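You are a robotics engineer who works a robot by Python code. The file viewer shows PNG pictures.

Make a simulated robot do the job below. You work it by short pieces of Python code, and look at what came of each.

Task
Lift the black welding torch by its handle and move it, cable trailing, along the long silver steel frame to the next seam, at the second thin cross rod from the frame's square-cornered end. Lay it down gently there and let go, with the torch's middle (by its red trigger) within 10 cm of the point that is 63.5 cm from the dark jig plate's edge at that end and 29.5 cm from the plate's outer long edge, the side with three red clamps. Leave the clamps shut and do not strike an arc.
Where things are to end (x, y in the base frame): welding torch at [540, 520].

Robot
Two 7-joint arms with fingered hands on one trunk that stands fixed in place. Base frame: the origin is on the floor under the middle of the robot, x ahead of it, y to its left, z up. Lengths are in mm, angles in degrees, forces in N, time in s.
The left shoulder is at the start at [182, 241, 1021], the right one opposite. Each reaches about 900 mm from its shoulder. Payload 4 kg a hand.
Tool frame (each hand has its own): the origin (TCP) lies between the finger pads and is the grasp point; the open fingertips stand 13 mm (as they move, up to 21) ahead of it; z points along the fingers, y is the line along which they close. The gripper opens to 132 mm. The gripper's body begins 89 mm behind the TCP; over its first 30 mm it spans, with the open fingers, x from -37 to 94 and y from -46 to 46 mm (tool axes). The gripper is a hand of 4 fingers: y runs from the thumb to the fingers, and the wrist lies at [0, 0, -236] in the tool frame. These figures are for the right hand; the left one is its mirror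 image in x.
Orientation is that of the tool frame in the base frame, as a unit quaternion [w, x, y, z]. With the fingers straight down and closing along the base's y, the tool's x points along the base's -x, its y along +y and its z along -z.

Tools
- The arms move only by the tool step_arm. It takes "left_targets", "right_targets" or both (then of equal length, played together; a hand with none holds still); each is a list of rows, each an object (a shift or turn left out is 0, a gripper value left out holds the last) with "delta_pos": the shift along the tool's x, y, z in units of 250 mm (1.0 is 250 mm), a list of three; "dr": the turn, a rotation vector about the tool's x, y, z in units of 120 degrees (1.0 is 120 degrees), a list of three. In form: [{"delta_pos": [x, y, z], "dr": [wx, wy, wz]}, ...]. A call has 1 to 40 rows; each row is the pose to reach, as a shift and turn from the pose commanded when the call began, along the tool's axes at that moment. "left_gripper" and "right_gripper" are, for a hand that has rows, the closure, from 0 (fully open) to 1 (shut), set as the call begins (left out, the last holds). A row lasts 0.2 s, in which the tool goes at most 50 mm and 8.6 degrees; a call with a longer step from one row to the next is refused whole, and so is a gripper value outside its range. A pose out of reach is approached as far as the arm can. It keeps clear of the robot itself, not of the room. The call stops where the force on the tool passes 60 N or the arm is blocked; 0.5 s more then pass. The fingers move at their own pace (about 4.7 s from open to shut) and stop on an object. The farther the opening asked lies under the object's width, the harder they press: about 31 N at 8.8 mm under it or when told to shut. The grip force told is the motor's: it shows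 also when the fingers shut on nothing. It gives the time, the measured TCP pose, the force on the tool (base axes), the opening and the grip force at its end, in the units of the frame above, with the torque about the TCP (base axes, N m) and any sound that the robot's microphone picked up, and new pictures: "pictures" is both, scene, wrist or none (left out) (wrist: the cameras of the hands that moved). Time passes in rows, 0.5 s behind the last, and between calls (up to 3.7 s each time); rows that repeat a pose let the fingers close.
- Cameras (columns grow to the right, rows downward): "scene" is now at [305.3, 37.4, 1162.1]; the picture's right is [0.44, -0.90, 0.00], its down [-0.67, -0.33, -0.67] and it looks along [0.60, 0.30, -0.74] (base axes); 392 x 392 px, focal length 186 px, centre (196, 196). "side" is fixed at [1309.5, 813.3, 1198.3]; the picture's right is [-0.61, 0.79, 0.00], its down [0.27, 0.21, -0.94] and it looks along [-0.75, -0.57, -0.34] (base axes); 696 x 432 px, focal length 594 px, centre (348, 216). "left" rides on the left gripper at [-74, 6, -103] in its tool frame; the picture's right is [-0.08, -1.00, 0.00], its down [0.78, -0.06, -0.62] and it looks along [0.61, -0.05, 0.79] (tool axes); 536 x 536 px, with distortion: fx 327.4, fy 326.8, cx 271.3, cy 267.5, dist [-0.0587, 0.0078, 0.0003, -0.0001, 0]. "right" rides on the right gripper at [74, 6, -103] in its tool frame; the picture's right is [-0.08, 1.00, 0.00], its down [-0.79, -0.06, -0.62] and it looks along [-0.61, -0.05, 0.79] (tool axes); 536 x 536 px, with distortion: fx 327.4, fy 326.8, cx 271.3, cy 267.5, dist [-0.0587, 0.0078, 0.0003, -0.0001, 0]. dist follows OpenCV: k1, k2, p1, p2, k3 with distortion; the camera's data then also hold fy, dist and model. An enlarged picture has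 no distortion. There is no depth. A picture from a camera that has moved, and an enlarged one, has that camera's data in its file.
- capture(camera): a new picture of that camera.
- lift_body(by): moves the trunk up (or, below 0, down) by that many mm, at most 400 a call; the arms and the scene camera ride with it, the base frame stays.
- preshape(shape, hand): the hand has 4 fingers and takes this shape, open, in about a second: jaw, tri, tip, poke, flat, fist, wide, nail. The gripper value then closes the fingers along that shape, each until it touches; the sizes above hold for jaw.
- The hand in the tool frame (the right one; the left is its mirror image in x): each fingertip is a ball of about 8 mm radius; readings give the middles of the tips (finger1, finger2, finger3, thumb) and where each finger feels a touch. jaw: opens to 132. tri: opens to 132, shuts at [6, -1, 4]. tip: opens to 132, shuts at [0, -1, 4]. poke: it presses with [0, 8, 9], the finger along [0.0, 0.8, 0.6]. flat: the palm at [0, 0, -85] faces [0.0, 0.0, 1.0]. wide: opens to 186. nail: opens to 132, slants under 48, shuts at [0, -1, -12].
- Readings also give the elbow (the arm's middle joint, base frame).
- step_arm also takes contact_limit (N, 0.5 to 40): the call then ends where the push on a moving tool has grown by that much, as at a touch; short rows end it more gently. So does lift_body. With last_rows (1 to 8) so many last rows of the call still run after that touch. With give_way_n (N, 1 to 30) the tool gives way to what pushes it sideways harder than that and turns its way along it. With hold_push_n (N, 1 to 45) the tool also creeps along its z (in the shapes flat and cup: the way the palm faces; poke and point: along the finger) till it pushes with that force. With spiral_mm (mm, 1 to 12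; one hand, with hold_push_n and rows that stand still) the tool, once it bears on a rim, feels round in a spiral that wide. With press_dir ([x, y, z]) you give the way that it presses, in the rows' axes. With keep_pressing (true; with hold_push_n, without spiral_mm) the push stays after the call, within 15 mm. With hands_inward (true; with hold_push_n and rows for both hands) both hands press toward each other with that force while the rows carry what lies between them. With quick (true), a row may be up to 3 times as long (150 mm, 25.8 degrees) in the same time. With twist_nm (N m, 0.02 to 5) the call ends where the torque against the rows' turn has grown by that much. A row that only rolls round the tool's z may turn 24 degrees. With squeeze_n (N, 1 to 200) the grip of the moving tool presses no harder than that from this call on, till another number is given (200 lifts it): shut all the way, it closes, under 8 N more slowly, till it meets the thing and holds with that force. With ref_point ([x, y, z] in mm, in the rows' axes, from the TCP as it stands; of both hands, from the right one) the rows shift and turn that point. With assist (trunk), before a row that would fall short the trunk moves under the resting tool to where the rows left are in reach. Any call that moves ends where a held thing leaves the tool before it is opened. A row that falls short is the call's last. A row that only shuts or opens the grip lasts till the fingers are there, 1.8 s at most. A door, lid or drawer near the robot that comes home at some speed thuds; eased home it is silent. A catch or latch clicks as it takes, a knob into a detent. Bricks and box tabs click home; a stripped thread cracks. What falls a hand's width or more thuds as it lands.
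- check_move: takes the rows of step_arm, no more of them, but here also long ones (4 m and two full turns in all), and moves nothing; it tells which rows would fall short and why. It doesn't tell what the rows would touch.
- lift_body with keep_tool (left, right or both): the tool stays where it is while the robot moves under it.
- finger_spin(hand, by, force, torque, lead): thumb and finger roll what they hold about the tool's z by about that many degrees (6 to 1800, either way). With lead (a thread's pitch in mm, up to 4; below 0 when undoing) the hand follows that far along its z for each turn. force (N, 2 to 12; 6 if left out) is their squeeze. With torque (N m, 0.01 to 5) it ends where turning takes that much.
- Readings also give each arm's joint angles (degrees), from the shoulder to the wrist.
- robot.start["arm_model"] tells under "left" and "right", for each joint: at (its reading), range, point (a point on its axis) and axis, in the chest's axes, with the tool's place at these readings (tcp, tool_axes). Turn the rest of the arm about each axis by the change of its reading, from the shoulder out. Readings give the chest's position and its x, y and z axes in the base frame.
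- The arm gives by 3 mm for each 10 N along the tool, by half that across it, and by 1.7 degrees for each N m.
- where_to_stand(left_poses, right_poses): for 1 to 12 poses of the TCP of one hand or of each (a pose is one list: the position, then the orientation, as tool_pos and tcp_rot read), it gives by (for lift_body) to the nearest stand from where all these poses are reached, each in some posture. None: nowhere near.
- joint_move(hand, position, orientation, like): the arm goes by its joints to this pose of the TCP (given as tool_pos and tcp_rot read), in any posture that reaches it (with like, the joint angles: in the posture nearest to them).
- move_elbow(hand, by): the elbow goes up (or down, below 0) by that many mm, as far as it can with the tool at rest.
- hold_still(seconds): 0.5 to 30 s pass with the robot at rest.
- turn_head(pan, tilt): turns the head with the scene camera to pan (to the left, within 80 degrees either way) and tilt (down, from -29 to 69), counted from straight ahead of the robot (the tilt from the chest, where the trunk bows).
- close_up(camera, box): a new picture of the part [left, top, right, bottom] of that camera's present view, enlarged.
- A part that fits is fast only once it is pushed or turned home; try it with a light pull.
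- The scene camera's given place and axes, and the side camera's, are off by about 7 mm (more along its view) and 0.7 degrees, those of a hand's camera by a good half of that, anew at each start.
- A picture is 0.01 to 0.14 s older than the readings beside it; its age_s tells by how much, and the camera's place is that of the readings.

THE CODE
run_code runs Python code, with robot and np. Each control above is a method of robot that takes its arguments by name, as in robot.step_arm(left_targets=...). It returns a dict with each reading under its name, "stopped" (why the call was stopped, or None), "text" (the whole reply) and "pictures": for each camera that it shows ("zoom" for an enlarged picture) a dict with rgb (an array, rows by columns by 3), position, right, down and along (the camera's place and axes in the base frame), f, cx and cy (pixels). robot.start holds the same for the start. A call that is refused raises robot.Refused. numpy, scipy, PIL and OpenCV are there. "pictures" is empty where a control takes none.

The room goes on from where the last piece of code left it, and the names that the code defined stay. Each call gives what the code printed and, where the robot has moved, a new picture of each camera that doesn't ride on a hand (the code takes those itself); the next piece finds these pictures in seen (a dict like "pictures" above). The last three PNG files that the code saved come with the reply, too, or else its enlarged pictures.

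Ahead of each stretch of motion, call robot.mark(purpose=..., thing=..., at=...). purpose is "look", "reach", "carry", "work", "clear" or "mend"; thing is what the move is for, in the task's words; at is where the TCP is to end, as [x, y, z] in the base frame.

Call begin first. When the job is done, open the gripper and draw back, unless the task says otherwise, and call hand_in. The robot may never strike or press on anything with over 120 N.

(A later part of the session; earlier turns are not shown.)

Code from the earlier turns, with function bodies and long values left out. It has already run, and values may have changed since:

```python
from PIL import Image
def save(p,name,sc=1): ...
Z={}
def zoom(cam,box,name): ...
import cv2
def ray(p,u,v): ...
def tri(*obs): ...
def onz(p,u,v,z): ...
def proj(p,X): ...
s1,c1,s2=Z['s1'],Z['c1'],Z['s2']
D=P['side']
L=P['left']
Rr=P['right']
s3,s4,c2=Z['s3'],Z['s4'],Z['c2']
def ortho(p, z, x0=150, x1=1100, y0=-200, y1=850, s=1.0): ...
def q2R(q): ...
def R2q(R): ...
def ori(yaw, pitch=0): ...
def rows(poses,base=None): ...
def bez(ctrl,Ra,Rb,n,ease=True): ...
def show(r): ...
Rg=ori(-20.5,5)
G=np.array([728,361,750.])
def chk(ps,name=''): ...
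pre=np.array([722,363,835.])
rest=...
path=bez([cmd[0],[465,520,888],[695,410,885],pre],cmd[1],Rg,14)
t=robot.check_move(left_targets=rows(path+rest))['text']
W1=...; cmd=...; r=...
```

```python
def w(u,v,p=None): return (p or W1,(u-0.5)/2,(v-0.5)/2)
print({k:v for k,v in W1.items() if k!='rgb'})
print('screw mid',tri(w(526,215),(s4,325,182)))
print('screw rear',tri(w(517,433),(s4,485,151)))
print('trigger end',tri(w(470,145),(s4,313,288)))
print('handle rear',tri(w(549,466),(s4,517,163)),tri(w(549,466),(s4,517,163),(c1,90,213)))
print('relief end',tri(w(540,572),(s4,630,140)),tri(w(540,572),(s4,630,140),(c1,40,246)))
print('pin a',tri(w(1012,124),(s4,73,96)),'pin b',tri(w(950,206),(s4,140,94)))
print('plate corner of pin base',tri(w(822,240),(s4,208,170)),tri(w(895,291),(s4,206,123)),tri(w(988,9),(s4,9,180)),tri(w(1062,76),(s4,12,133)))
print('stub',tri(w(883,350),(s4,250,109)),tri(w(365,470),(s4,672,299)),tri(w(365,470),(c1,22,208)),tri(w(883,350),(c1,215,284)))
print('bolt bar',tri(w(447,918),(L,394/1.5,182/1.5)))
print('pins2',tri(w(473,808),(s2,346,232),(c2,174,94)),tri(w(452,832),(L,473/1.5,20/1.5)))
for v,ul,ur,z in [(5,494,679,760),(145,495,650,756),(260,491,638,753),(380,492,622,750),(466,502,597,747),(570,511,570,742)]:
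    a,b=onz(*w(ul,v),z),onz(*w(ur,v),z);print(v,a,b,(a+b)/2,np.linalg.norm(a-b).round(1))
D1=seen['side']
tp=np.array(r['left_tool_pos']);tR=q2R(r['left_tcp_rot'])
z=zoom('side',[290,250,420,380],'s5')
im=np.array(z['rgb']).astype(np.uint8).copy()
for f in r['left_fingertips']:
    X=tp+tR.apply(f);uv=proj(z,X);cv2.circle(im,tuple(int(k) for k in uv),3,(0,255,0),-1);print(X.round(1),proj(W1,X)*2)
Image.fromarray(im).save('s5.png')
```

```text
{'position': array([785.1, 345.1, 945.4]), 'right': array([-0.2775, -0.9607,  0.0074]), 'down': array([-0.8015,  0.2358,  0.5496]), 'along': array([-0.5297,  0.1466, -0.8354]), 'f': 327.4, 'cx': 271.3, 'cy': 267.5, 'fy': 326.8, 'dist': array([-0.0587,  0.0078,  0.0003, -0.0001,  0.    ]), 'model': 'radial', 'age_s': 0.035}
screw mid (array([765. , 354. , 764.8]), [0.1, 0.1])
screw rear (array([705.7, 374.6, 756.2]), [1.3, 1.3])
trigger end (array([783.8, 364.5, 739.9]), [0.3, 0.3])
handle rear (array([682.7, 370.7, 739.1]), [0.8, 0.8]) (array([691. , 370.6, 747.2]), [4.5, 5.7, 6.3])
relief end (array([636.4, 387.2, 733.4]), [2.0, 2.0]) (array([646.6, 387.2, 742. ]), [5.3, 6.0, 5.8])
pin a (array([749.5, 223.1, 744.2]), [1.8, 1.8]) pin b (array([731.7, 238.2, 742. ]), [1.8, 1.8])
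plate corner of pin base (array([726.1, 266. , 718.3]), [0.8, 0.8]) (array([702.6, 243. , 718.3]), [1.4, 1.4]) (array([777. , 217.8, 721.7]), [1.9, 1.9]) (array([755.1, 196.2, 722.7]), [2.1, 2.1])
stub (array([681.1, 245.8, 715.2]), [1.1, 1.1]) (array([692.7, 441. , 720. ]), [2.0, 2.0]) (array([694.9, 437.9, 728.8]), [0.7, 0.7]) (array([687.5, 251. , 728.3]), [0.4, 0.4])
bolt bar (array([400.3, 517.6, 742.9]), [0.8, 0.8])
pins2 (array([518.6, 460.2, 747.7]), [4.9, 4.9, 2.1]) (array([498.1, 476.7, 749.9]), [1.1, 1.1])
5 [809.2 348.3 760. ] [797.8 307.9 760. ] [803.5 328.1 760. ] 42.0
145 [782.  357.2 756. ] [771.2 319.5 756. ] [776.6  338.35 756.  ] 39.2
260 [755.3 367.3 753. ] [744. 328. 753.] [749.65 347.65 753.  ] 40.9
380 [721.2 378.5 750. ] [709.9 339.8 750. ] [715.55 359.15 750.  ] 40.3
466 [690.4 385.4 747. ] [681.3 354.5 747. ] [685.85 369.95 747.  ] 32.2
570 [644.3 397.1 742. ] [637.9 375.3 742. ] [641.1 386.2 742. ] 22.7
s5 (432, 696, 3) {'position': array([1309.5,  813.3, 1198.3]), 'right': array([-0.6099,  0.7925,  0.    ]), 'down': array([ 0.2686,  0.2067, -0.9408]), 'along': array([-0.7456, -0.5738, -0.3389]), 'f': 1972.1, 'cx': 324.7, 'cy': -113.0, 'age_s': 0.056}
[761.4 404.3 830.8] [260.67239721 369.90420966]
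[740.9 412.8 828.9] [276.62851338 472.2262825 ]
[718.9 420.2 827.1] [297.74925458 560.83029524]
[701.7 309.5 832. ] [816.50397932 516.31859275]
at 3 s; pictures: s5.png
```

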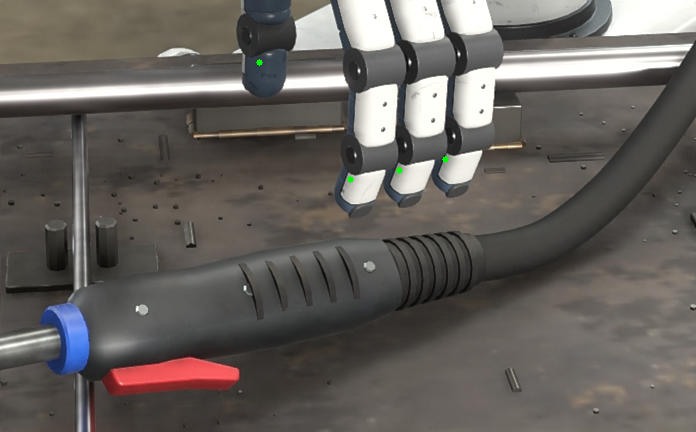

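```python
def go(path,**k):
    global cmd
    r=robot.step_arm(left_targets=rows(path),**k)
    if r['stopped'] is None: cmd=[np.array(path[-1][0],float),path[-1][1]]
    else: cmd=[np.array(r['left_tool_pos']),q2R(r['left_tcp_rot'])]
    show(r);return r
G=np.array([727.5,355.5,749.]);Rg=ori(-19.6,7)
robot.mark(purpose='reach',thing='welding torch',at=G.tolist())
r=go(bez([cmd[0],G],cmd[1],Rg,6),pictures='wrist')
W2=r['pictures']['left'];save(W2,'w2.png',2)
zoom('side',[250,272,430,392],'s6');
```

```text
stopped None
time 4.9
left_tool_pos [727.4, 358.0, 749.2]
left_tcp_rot [0.061, 0.17, 0.984, -0.01]
left_wrist_force [-0.7, -0.7, 0.6]
left_torque [0.0, -0.01, 0.01]
left_finger_gap 90.1
left_gripper_force 0.0
left_shape jaw
left_fingertips [[-22.4, 53.8, 6.3], [-0.2, 54.6, 6.4], [23.1, 53.8, 6.2], [0.1, -55.9, 3.4]]
left_joint angles [146.8, -13.0, -41.1, 83.0, 61.6, -53.5, 18.6]
left_elbow [498.8, 184.7, 1143.1]
left joints allow a turn about the tool's z of [260.0, -60.0]
chest position [164.5, 0.2, 1031.0]
s6 (432, 696, 3) {'position': array([1309.5,  813.3, 1198.3]), 'right': array([-0.6099,  0.7925,  0.    ]), 'down': array([ 0.2686,  0.2067, -0.9408]), 'along': array([-0.7456, -0.5738, -0.3389]), 'f': 2136.4, 'cx': 376.8, 'cy': -201.6, 'age_s': 0.075}
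at 5 s; pictures: scene, side, w2.png, s6.png
```

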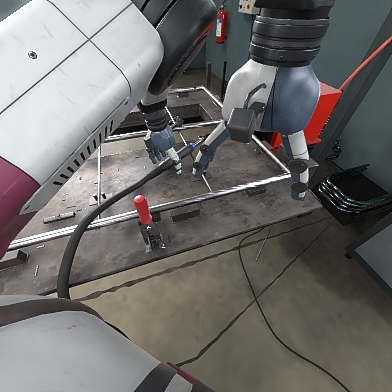

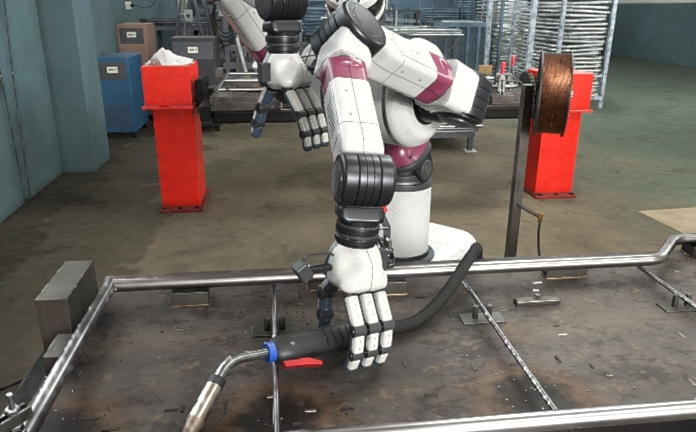

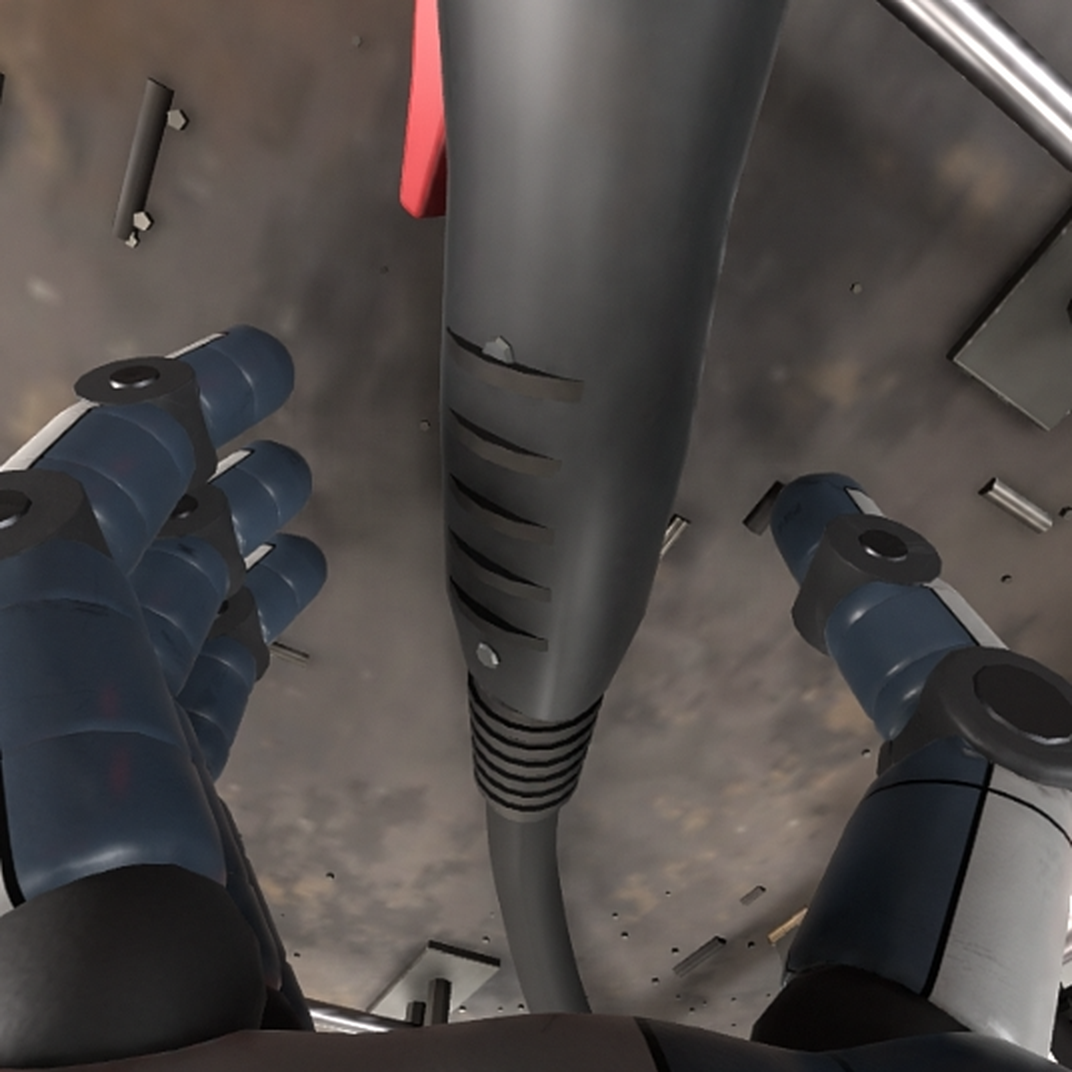

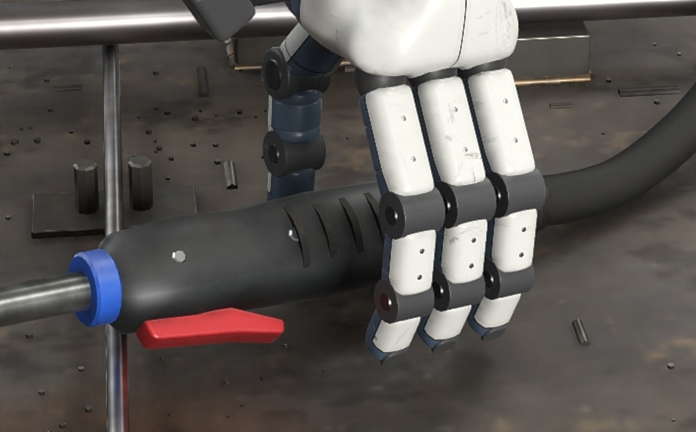

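```python
for n,a,b in [('screw mid',(526,215),(498,350)),('screw rear',(517,433),(488,655)),('trigger end',(472,147),(414,217)),('spatter',(319,88),(177,118)),('spatter2',(292,155),(142,220)),('base corner',(822,240),(950,356)),('stub',(883,350),(1016,505))]:
    X,e=tri(w(*a),w(*b,W2));print(n,X,e,'tool',q2R(r['left_tcp_rot']).inv().apply(X-np.array(r['left_tool_pos'])).round(1))
for v,ul,ur,z in [(220,448,730,757),(400,443,697,753),(580,447,654,749)]:
    a,b=onz(*w(ul,v,W2),z),onz(*w(ur,v,W2),z);m=(a+b)/2;print(m,np.linalg.norm(a-b).round(1),q2R(r['left_tcp_rot']).inv().apply(m-np.array(r['left_tool_pos'])).round(1))
```

```text
screw mid [766.9 353.  782.2] [0.1, 0.1] tool [-42.7   8.6 -27.9]
screw rear [709.2 373.6 767.2] [0.1, 0.1] tool [ 20.    8.6 -20.6]
trigger end [782.7 363.1 752.7] [0.5, 0.5] tool [-50.4  23.4   2.8]
spatter [808.9 402.1 727.3] [0.6, 0.6] tool [-58.8  68.9  29.4]
spatter2 [795.8 416.7 728.1] [0.5, 0.5] tool [-41.8  78.2  26.5]
base corner [728.9 269.3 728.5] [0.5, 0.5] tool [-28.4 -83.1  24.3]
stub [687.  251.  727.7] [0.7, 0.7] tool [   4.8 -114.4   20.9]
[775.4  337.85 757.  ] 40.9 [-52.5  -2.9  -1.3]
[748.2  347.35 753.  ] 43.4 [-23.5  -3.1  -0.9]
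[710.15 360.8  749.  ] 43.0 [17.1 -3.1 -1.9]
at 5 s; pictures: none, as the robot has not moved
```

```python
G2=G+[0,0,2]
r=go([(G2,Rg)]*6,left_gripper=1.0,pictures='wrist')
print(r['text'])
W3=r['pictures']['left'];save(W3,'w3.png',2)
zoom('side',[170,250,450,432],'s7');
```

```text
stopped None
time 6.6
left_tool_pos [728.8, 356.0, 749.1]
left_tcp_rot [0.061, 0.17, 0.984, -0.01]
left_wrist_force [-0.5, 0.3, -1.1]
left_mean force [0.01, 0.01, -0.08]
left_torque [-0.02, -0.02, 0.01]
left_finger_gap 58.7
left_gripper_force 0.0
left_shape jaw
left_fingertips [[-22.9, 34.9, 5.5], [0.0, 35.3, 5.7], [22.3, 34.6, 5.7], [1.1, -40.5, 3.9]]
left_joint angles [147.0, -13.2, -41.2, 83.0, 61.5, -53.7, 18.7]
left_elbow [498.3, 185.8, 1145.3]
left joints allow a turn about the tool's z of [260.0, -60.0]
chest position [164.8, 0.2, 1030.9]
time: 6.6
left_tool_pos: [728.8, 356.0, 749.1]
left_tcp_rot: [0.061, 0.17, 0.984, -0.01]
left_wrist_force: [-0.5, 0.3, -1.1]
left_mean force: [0.01, 0.01, -0.08]
left_torque: [-0.02, -0.02, 0.01]
left_finger_gap: 58.7
left_gripper_force: 0.0
left_shape: jaw
left_fingertips: [[-22.9, 34.9, 5.5], [0.0, 35.3, 5.7], [22.3, 34.6, 5.7], [1.1, -40.5, 3.9]]
left_joint angles: [147.0, -13.2, -41.2, 83.0, 61.5, -53.7, 18.7]
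left_elbow: [498.3, 185.8, 1145.3]
right_tool_pos: [528.4, 59.5, 972.7]
right_tcp_rot: [0.001, 0.0, 1.0, -0.001]
right_wrist_force: [0.7, 0.5, -0.4]
right_mean force: [0.06, -0.24, 0.03]
right_torque: [0.01, 0.02, 0.0]
right_finger_gap: 132.0
right_gripper_force: 0.1
right_shape: jaw
right_fingertips: [[22.8, 74.5, 4.5], [0.7, 74.7, 4.4], [-23.2, 74.0, 5.1], [0.1, -75.8, 3.9]]
right_joint angles: [169.7, 3.2, 67.6, 93.8, -40.9, -74.7, -16.5]
right_elbow: [418.7, -233.1, 1269.2]
left joints allow a turn about the tool's z of: [260.0, -60.0]
trunk travel left (down, up): [-43.0, 308.0]
chest position: [164.8, 0.2, 1030.9]
chest axes: [[0.854, 0.0, -0.5202], [0.0, 1.0, 0.0], [0.5202, 0.0, 0.854]]
head pan, tilt: [26.4, 48.1]
s7 (432, 696, 3) {'position': array([1309.5,  813.3, 1198.3]), 'right': array([-0.6099,  0.7925,  0.    ]), 'down': array([ 0.2686,  0.2067, -0.9408]), 'along': array([-0.7456, -0.5738, -0.3389]), 'f': 1408.6, 'cx': 438.2, 'cy': -80.7, 'age_s': 0.1}
at 8 s; pictures: scene, side, w3.png, s7.png
```

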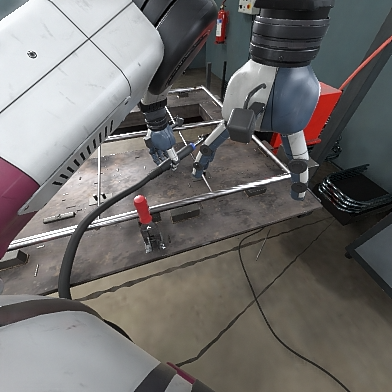

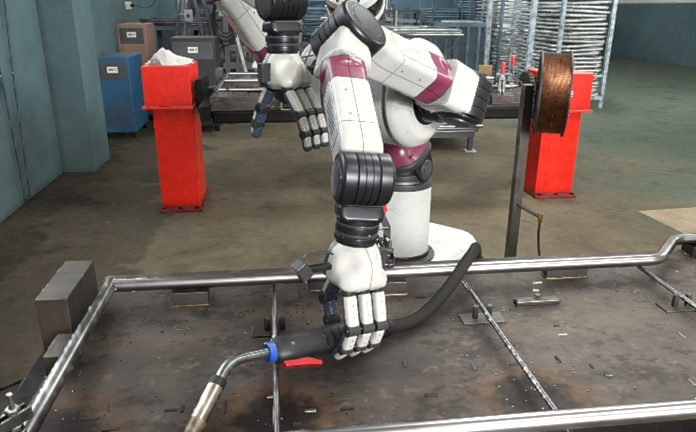

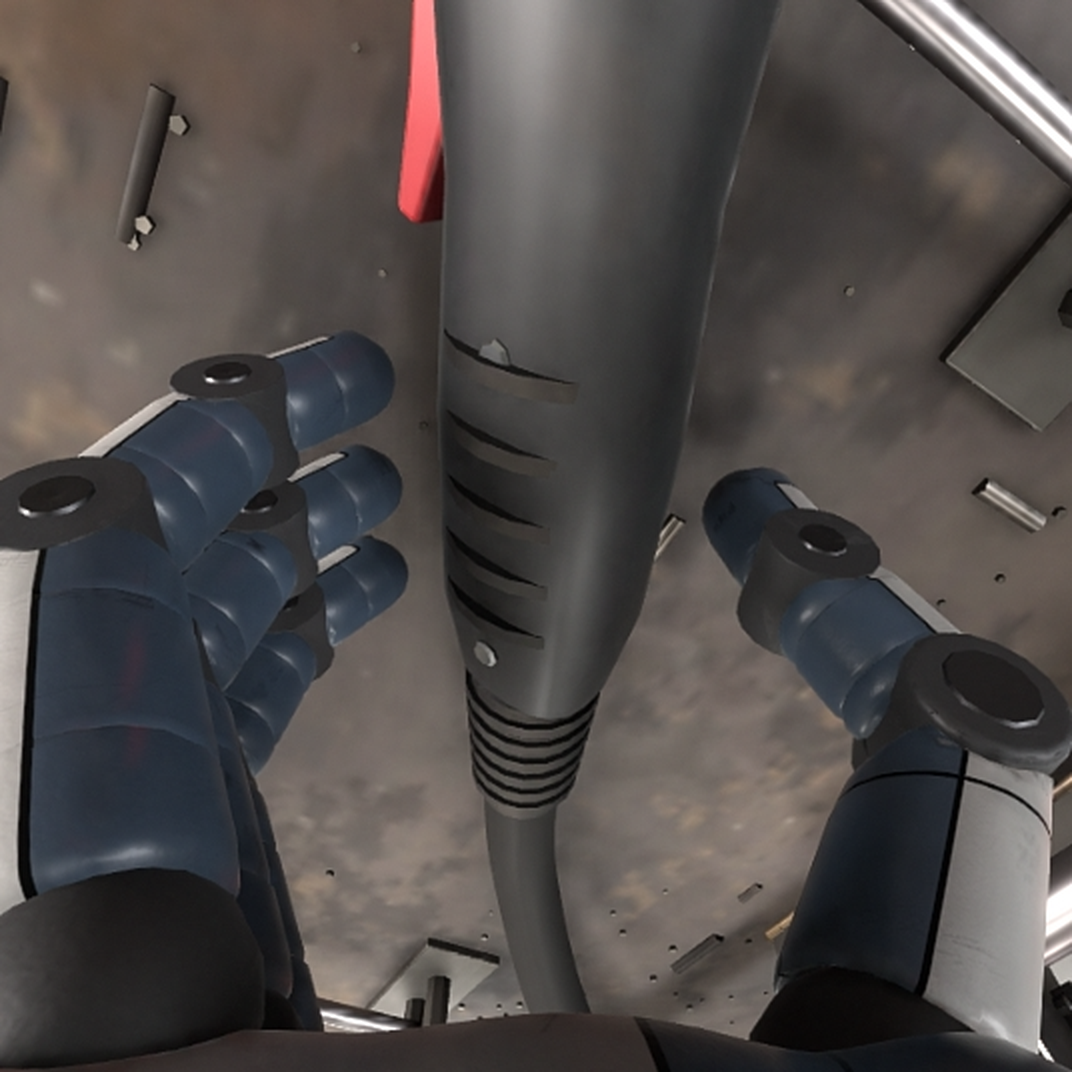

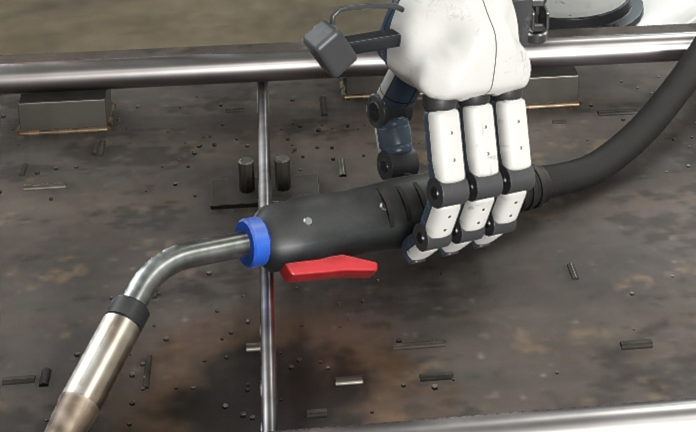

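```python
rr=robot.capture(camera='left');print(rr['text']);W3=rr['pictures']['left'];save(W3,'w3.png',2)
c3=zoom('scene',[170,105,235,170],'c3');save(c3,'c3.png',2)
for z in (735,745,755,765): print(z,onz(D,192,432,z),onz(c1,262,72,z),onz(c1,281,71,z))
print('mid tube',onz(D,500,420,765),onz(D,690,412,765),onz(c1,165,37,765),onz(c1,300,15,765))
```

```text
taken
c3 (392, 392, 3) {'position': array([ 305.8,   37.5, 1161.7]), 'right': array([ 0.4444, -0.8958,  0.    ]), 'down': array([-0.6668, -0.3308, -0.6678]), 'along': array([ 0.5982,  0.2968, -0.7443]), 'f': 1120.2, 'cx': 156.8, 'cy': 548.8, 'age_s': 0.045}
735 [978.  332.6 735. ] [966.8 345.5 735. ] [976.9 329.3 735. ]
745 [985.1 343.  745. ] [951.3 338.3 745. ] [961.2 322.5 745. ]
755 [992.3 353.4 755. ] [935.8 331.  755. ] [945.5 315.6 755. ]
765 [999.4 363.7 765. ] [920.3 323.8 765. ] [929.7 308.8 765. ]
mid tube [779.9 617.2 765. ] [636.9 780.7 765. ] [936.4 436.7 765. ] [1035.9  336.3  765. ]
at 8 s; pictures: w3.png, c3.png
```

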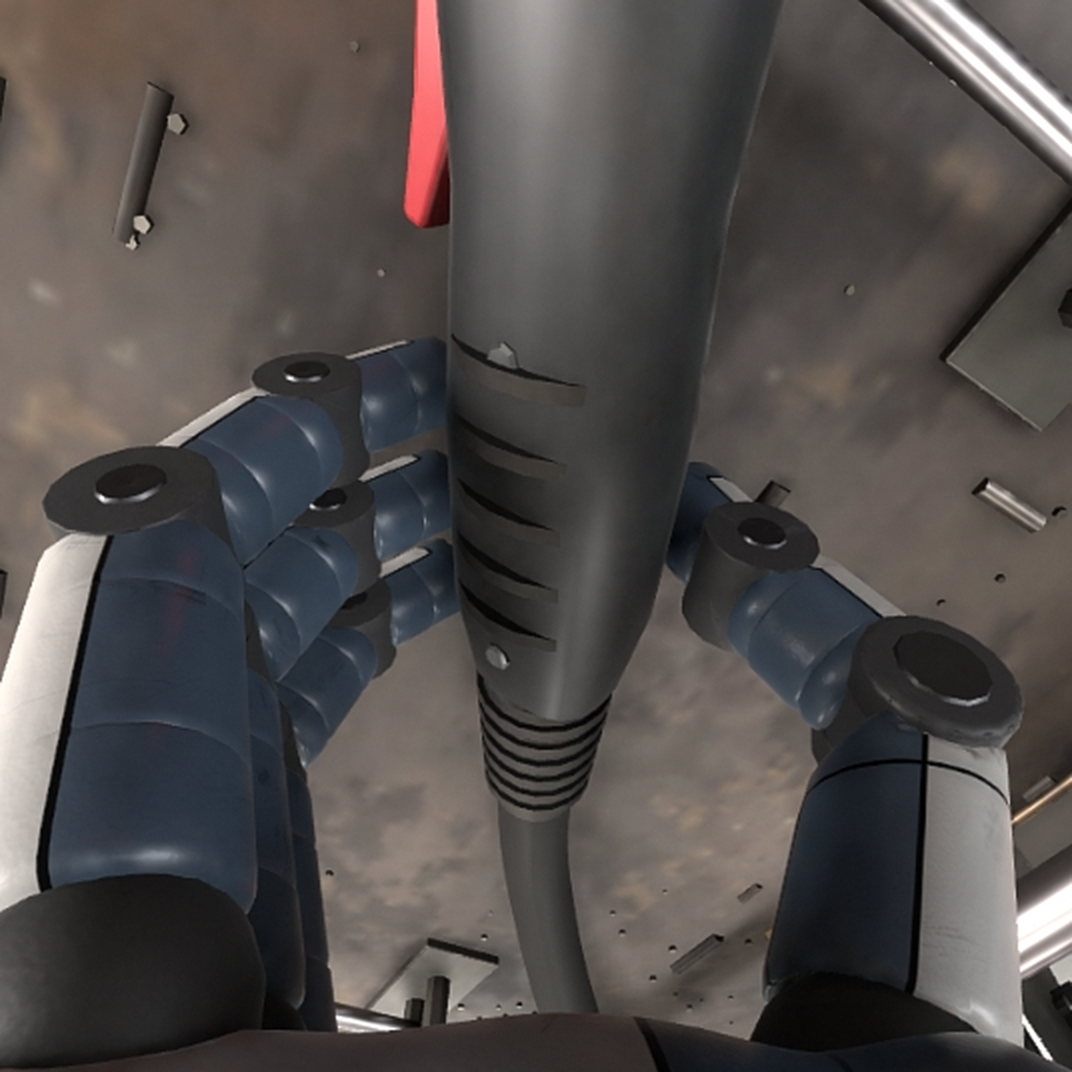

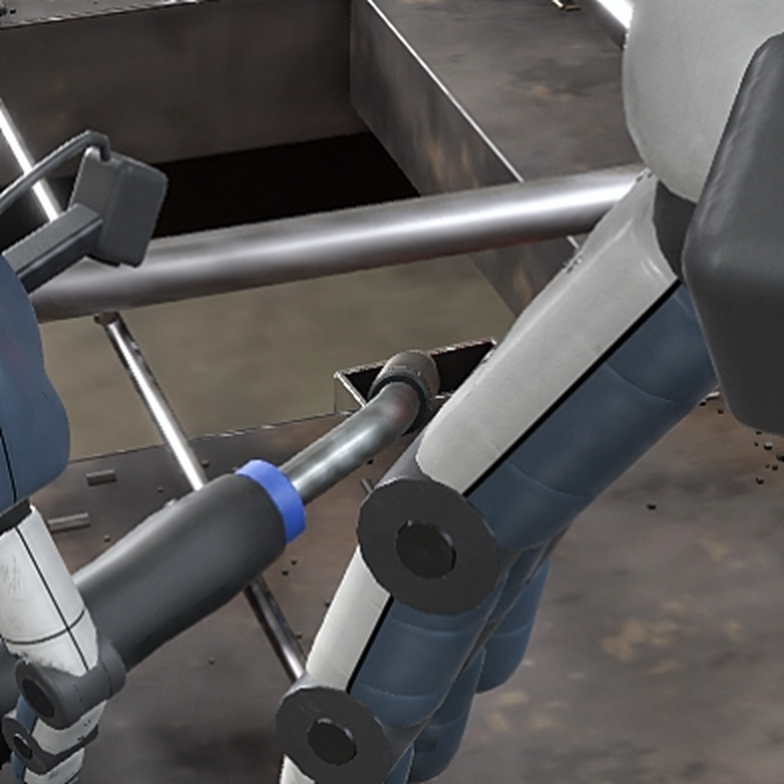

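```python
robot.mark(purpose='carry',thing='welding torch',at=[490,565,752])
up=G2+[-18,10,75]
r=go(bez([cmd[0],G2+[-3,0,40],up],cmd[1],Rg,7),pictures='wrist')
W4=r['pictures']['left'];save(W4,'w4.png',2)
zoom('side',[150,200,520,432],'s8');
```

```text
stopped None
time 9.9
left_tool_pos [709.8, 367.1, 824.6]
left_tcp_rot [0.058, 0.168, 0.984, -0.009]
left_wrist_force [-1.4, -0.5, -6.4]
left_torque [0.08, 0.05, 0.18]
left_finger_gap 30.7
left_gripper_force 31.0
left_shape jaw
left_fingertips [[-22.6, 20.6, 4.3], [-0.1, 19.1, 5.4], [22.6, 18.3, 5.2], [-0.2, -25.7, 3.0]]
left_touch [[-22.8, 16.2, 3.2], [0.1, 16.6, 3.0], [22.0, 13.7, 3.1], [0.1, -21.2, -1.8]]
left_joint angles [155.4, -14.9, -44.5, 87.5, 58.0, -59.9, 18.4]
left_elbow [475.8, 172.9, 1190.9]
left joints allow a turn about the tool's z of [260.0, -30.0]
chest position [166.2, -0.4, 1031.4]
s8 (432, 696, 3) {'position': array([1309.5,  813.3, 1198.3]), 'right': array([-0.6099,  0.7925,  0.    ]), 'down': array([ 0.2686,  0.2067, -0.9408]), 'along': array([-0.7456, -0.5738, -0.3389]), 'f': 1105.1, 'cx': 372.2, 'cy': 29.8, 'age_s': 0.089}
at 10 s; pictures: scene, side, w4.png, s8.png
```

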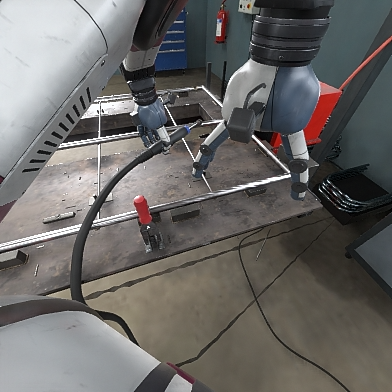

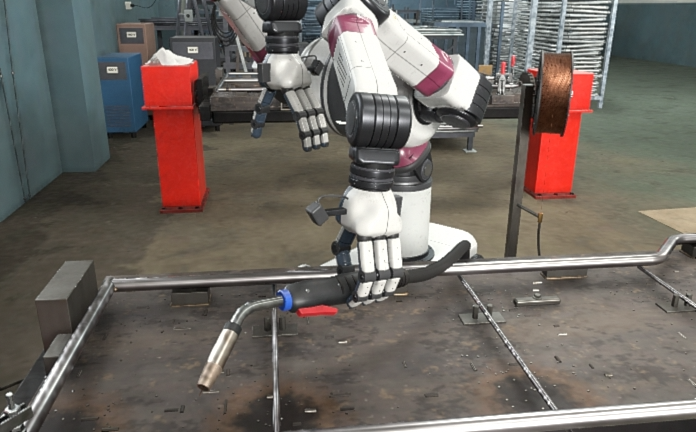

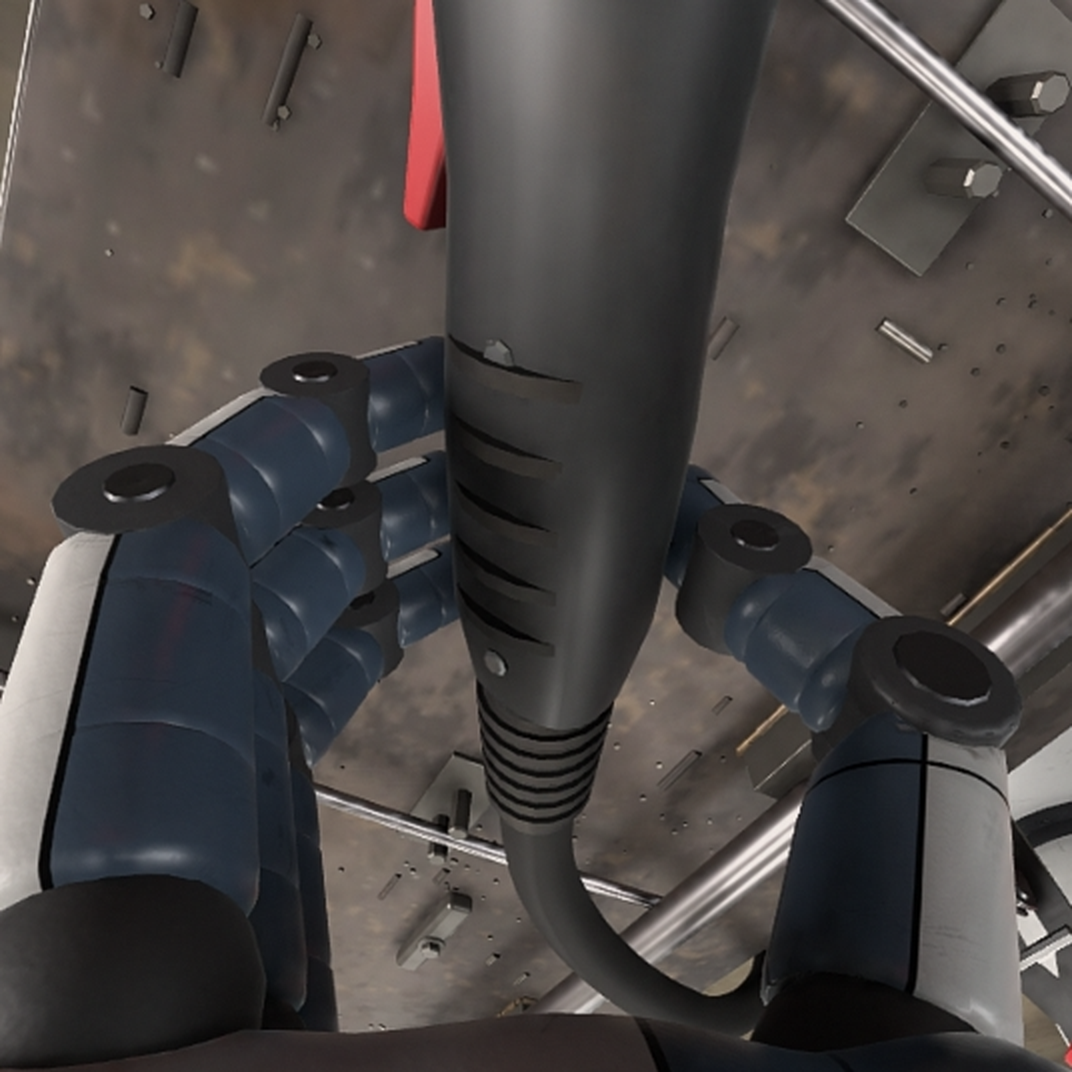

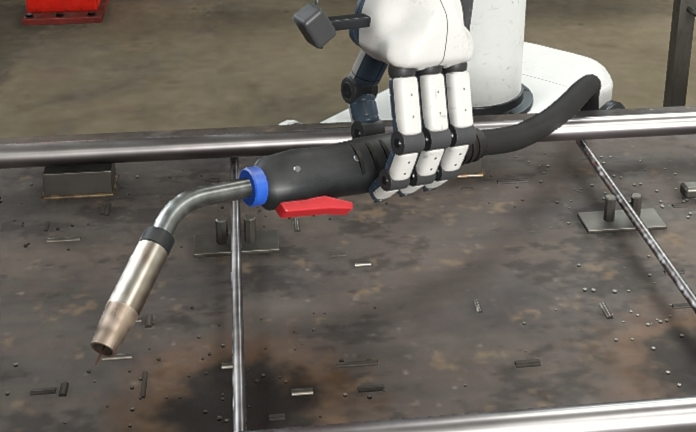

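```python
print('inner edge',onz(*w(62,0),726),onz(*w(10,450),726))
e1,e2=onz(Rr,220/1.5,463/1.5,726),onz(Rr,628/1.5,2/1.5,726);e3=onz(L,400/1.5,440/1.5,726)
print('outer edge',e1,e2,e3)
u=(e3-e1)[:2];u/=np.linalg.norm(u);n=np.array([u[1],-u[0]]);print(u,n,'target by words',e1[:2]+635*u+295*n)
print('rod1',onz(*w(760,0),746),onz(*w(1070,245),746),'rod2',onz(*w(240,745),746),onz(*w(575,850),746))
for nm,p in [('rod1',onz(*w(760,0),746)),('rod1',onz(*w(1070,245),746)),('rod2',onz(*w(240,745),746)),('rod2',onz(*w(575,850),746)),('rod2L',onz(L,525/1.5,70/1.5,746)),('inner',onz(*w(62,0),726)),('inner',onz(*w(10,450),726)),('G',G),('tip',np.array([985,337])),('T',np.array([467,555]))]:
    print(nm,((p[:2]-e1[:2])@u).round(),((p[:2]-e1[:2])@n).round())
print('tip now',[onz(Z['s8'],102,348,z) for z in (800,810,820)])
Rp=ori(-12,7);above=np.array([467,555,785.])
path=bez([cmd[0],[640,430,840],[470,553,850],above],cmd[1],Rp,16)
chk(path+[([467,555,745],Rp),([467,555,880],Rp)])
```

```text
inner edge [850.2 460.4 726. ] [740.7 567.3 726. ]
outer edge [ 792.2 -151.4  726. ] [447.5 193.4 726. ] [138.8 496.2 726. ]
[-0.71025208  0.70394743] [0.70394743 0.71025208] target by words [548.85441853 505.13098021]
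rod1 [794.6 285.6 746. ] [713.5 202.6 746. ] rod2 [585.4 549.6 746. ] [456.6 420.4 746. ]
rod1 306.0 312.0
rod1 305.0 196.0
rod2 640.0 352.0
rod2 641.0 170.0
rod2L 642.0 198.0
inner 389.0 475.0
inner 543.0 474.0
G 403.0 314.0
tip 207.0 483.0
T 728.0 273.0
tip now [array([970.4, 350.8, 800. ]), array([978.9, 362.4, 810. ]), array([987.4, 374. , 820. ])]
 every row is in reach
at 10 s; pictures: scene, side
```

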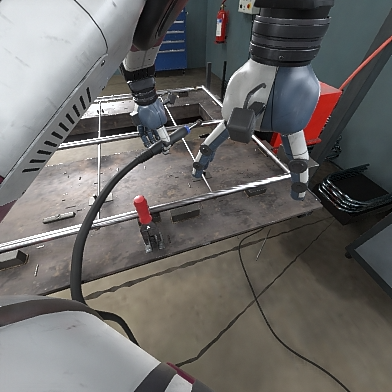

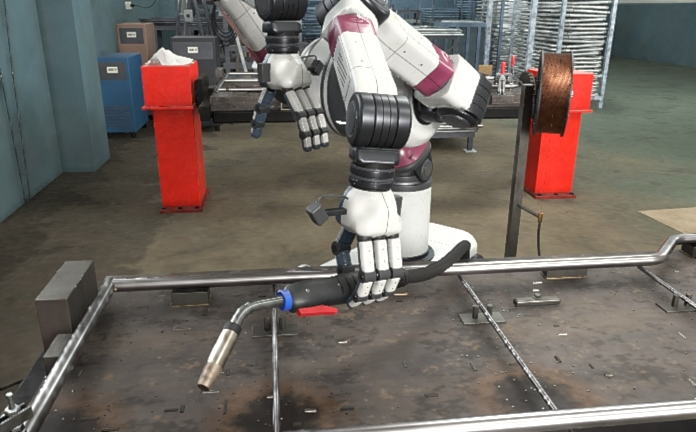

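```python
Rp=ori(-13,7);above=np.array([465,560,780.])
robot.mark(purpose='carry',thing='welding torch',at=[465,560,750])
path=bez([cmd[0],[640,430,840],[468,558,855],above],cmd[1],Rp,18)
r=go(path,pictures='wrist')
W5=r['pictures']['left'];save(W5,'w5.png',2)
zoom('side',[376,220,696,432],'s9');
```

```text
stopped None
time 14.0
left_tool_pos [464.8, 559.5, 777.7]
left_tcp_rot [0.058, 0.11, 0.992, -0.007]
left_wrist_force [-0.3, -1.0, -6.1]
left_torque [0.15, 0.23, 0.34]
left_finger_gap 30.4
left_gripper_force 31.1
left_shape jaw
left_fingertips [[-22.6, 21.2, 5.6], [-0.1, 19.1, 5.4], [23.4, 16.7, 3.9], [-0.2, -25.7, 3.0]]
left_touch [[-23.5, 16.4, 3.3], [-1.0, 15.9, 3.9], [21.3, 12.5, 1.1], [0.8, -22.2, -1.5]]
left_joint angles [152.1, 5.3, -65.6, 113.5, 74.9, -58.6, -31.6]
left_elbow [479.0, 300.7, 1185.5]
left joints allow a turn about the tool's z of [150.0, -200.0]
chest position [166.2, 0.2, 1031.0]
s9 (432, 696, 3) {'position': array([1309.5,  813.3, 1198.3]), 'right': array([-0.6099,  0.7925,  0.    ]), 'down': array([ 0.2686,  0.2067, -0.9408]), 'along': array([-0.7456, -0.5738, -0.3389]), 'f': 1209.3, 'cx': -13.1, 'cy': -8.2, 'age_s': 0.085}
at 14 s; pictures: scene, side, w5.png, s9.png
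```

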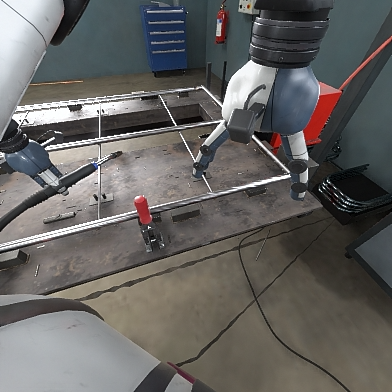

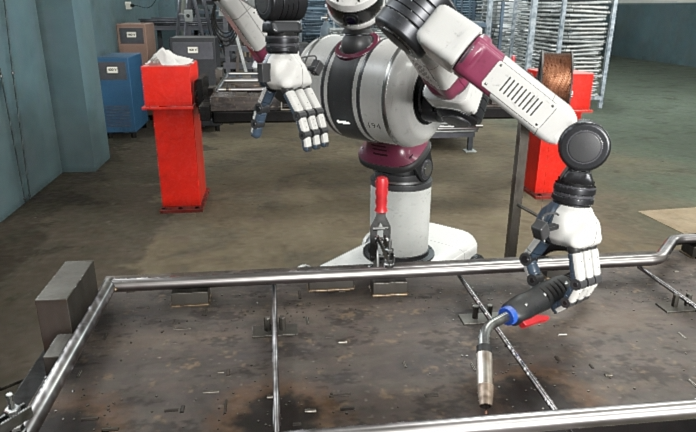

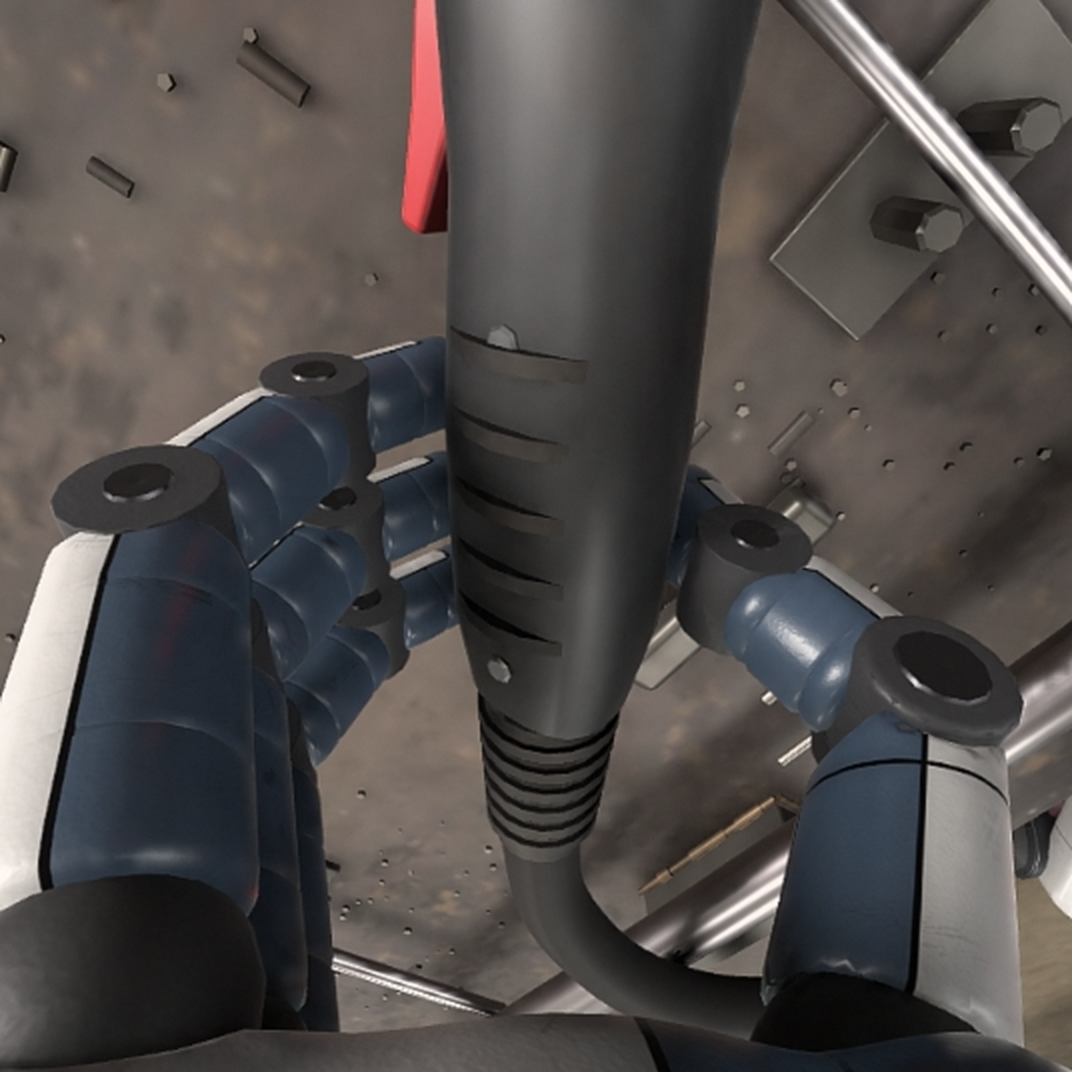

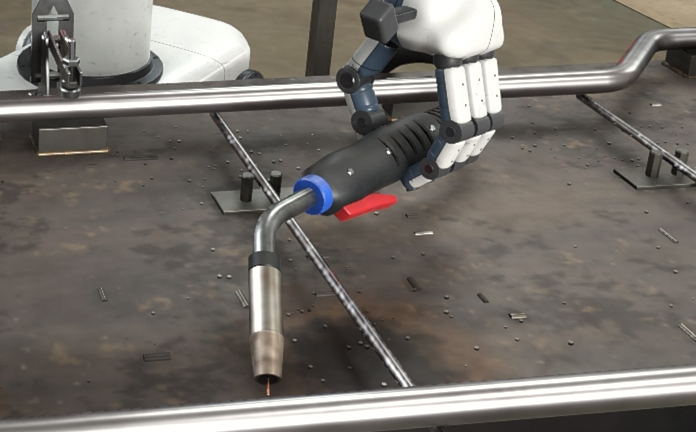

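```python
c4=zoom('scene',[50,125,135,210],'c4');save(c4,'c4.png',2)
c5=zoom('scene',[0,130,180,310],'c5');save(c5,'c5.png',2)
```

```text
c4 (392, 392, 3) {'position': array([ 305.3,   37.8, 1162.4]), 'right': array([ 4.445e-01, -8.958e-01,  1.000e-04]), 'down': array([-0.6669, -0.331 , -0.6675]), 'along': array([ 0.598 ,  0.2966, -0.7446]), 'f': 856.6, 'cx': 673.3, 'cy': 327.4, 'age_s': 0.032}
c5 (392, 392, 3) {'position': array([ 305.3,   37.8, 1162.4]), 'right': array([ 4.445e-01, -8.958e-01,  1.000e-04]), 'down': array([-0.6669, -0.331 , -0.6675]), 'along': array([ 0.598 ,  0.2966, -0.7446]), 'f': 404.5, 'cx': 426.8, 'cy': 143.7, 'age_s': 0.032}
at 14 s; pictures: c4.png, c5.png
```

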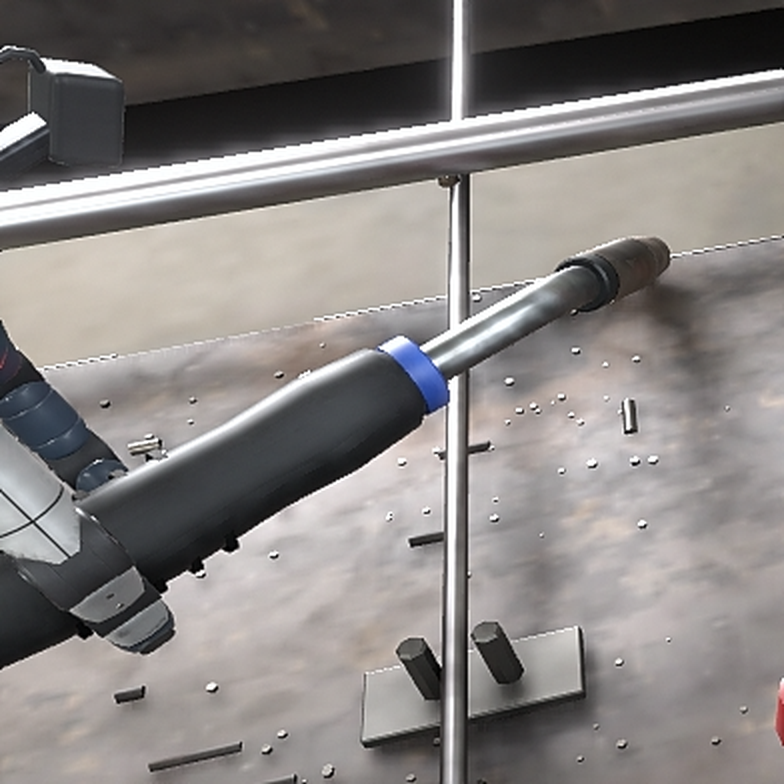

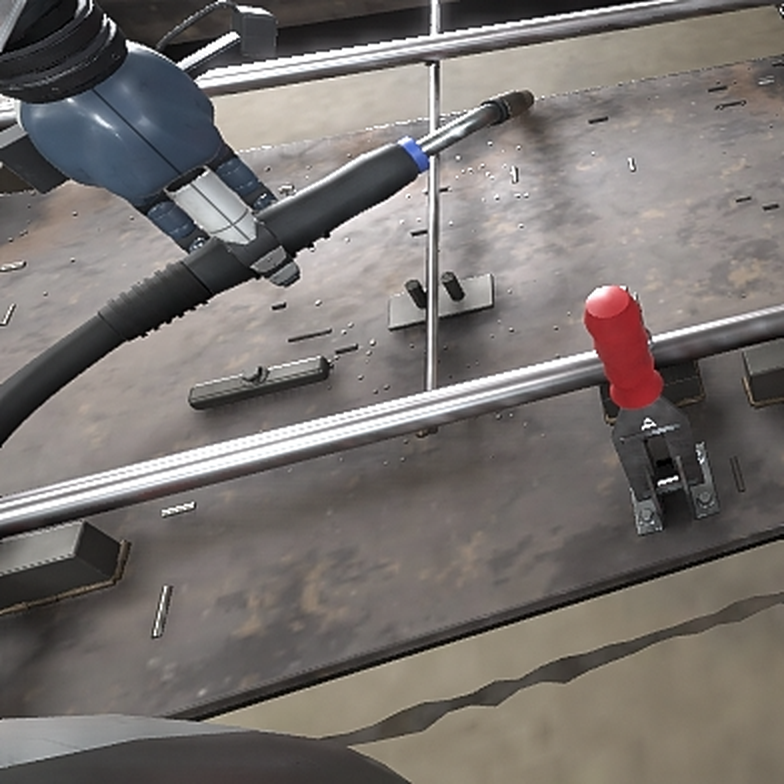

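```python
s9=Z['s9']
def sn(p): return ((np.array(p)[:2]-e1[:2])@u).round(),((np.array(p)[:2]-e1[:2])@n).round()
for nm,a,b in [('blue',(314,194),(414,375)),('ring',(264,261),(588,281)),('tip',(268,378),(660,254)),('pinA',(246,175),(487,632)),('pinB',(275,173),(411,648))]:
    X,e=tri((s9,*a),w(*b,c4));print(nm,X,e,sn(X))
print('edge',sn(onz(*w(760,240,c4),726)),sn(onz(*w(100,360,c4),726)))
print('initial blue',sn([839.4,319.3]),'ring',sn([923.3,309.9]))
```

```text
blue [583.7 540.5 781.9] [0.4, 0.4] (np.float64(635.0), np.float64(345.0))
ring [664.3 541.9 769.1] [0.9, 0.9] (np.float64(579.0), np.float64(402.0))
tip [726.4 576.4 731.9] [1.6, 1.6] (np.float64(559.0), np.float64(471.0))
pinA [523.  462.9 745.5] [0.4, 0.4] (np.float64(624.0), np.float64(247.0))
pinB [506.5 479.6 745.7] [0.5, 0.5] (np.float64(647.0), np.float64(247.0))
edge (np.float64(516.0), np.float64(475.0)) (np.float64(778.0), np.float64(477.0))
initial blue (np.float64(298.0), np.float64(368.0)) ring (np.float64(232.0), np.float64(420.0))
at 14 s; pictures: none, as the robot has not moved
```

```python
Rd=ori(-12,12);down=np.array([462,556,749.])
robot.mark(purpose='carry',thing='welding torch',at=down.tolist())
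r=go(bez([cmd[0],down],cmd[1],Rd,10),contact_limit=5.5,pictures='wrist')
W6=r['pictures']['left'];save(W6,'w6.png',2)
zoom('side',[376,220,696,432],'s10');c6=zoom('scene',[20,125,135,240],'c6');save(c6,'c6.png',2)
```

```text
stopped stopped in row 8 (left hand): the force on the tool changed by as much as was asked; the commanded pose now lies on the row's line, as far along as the tool got
time 16.3
left_tool_pos [464.6, 559.2, 764.3]
left_tcp_rot [0.089, 0.106, 0.99, -0.006]
left_wrist_force [-0.4, -1.9, -2.6]
left_torque [0.21, 0.06, 0.26]
left_finger_gap 30.1
left_gripper_force 31.2
left_shape jaw
left_fingertips [[-23.0, 20.2, 5.1], [-0.1, 19.6, 4.9], [23.5, 16.1, 4.5], [-0.2, -25.7, 3.0]]
left_touch [[-23.2, 16.4, 2.5], [-1.4, 14.2, 1.6], [22.3, 11.2, 0.8], [-0.4, -21.5, -4.5]]
left_joint angles [152.6, 7.7, -63.7, 115.3, 80.0, -57.0, -36.6]
left_elbow [475.0, 315.6, 1185.3]
left joints allow a turn about the tool's z of [140.0, -210.0]
chest position [165.8, 0.1, 1031.0]
s10 (432, 696, 3) {'position': array([1309.5,  813.3, 1198.3]), 'right': array([-0.6099,  0.7925,  0.    ]), 'down': array([ 0.2686,  0.2067, -0.9408]), 'along': array([-0.7456, -0.5738, -0.3389]), 'f': 1209.3, 'cx': -13.1, 'cy': -8.2, 'age_s': 0.072}
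c6 (392, 392, 3) {'position': array([ 305.1,   37.3, 1162.5]), 'right': array([ 4.444e-01, -8.958e-01, -2.000e-04]), 'down': array([-0.6668, -0.3307, -0.6679]), 'along': array([ 0.5982,  0.2969, -0.7443]), 'f': 633.2, 'cx': 599.9, 'cy': 242.0, 'age_s': 0.019}
at 16 s; pictures: scene, side, w6.png, s10.png, c6.png
```

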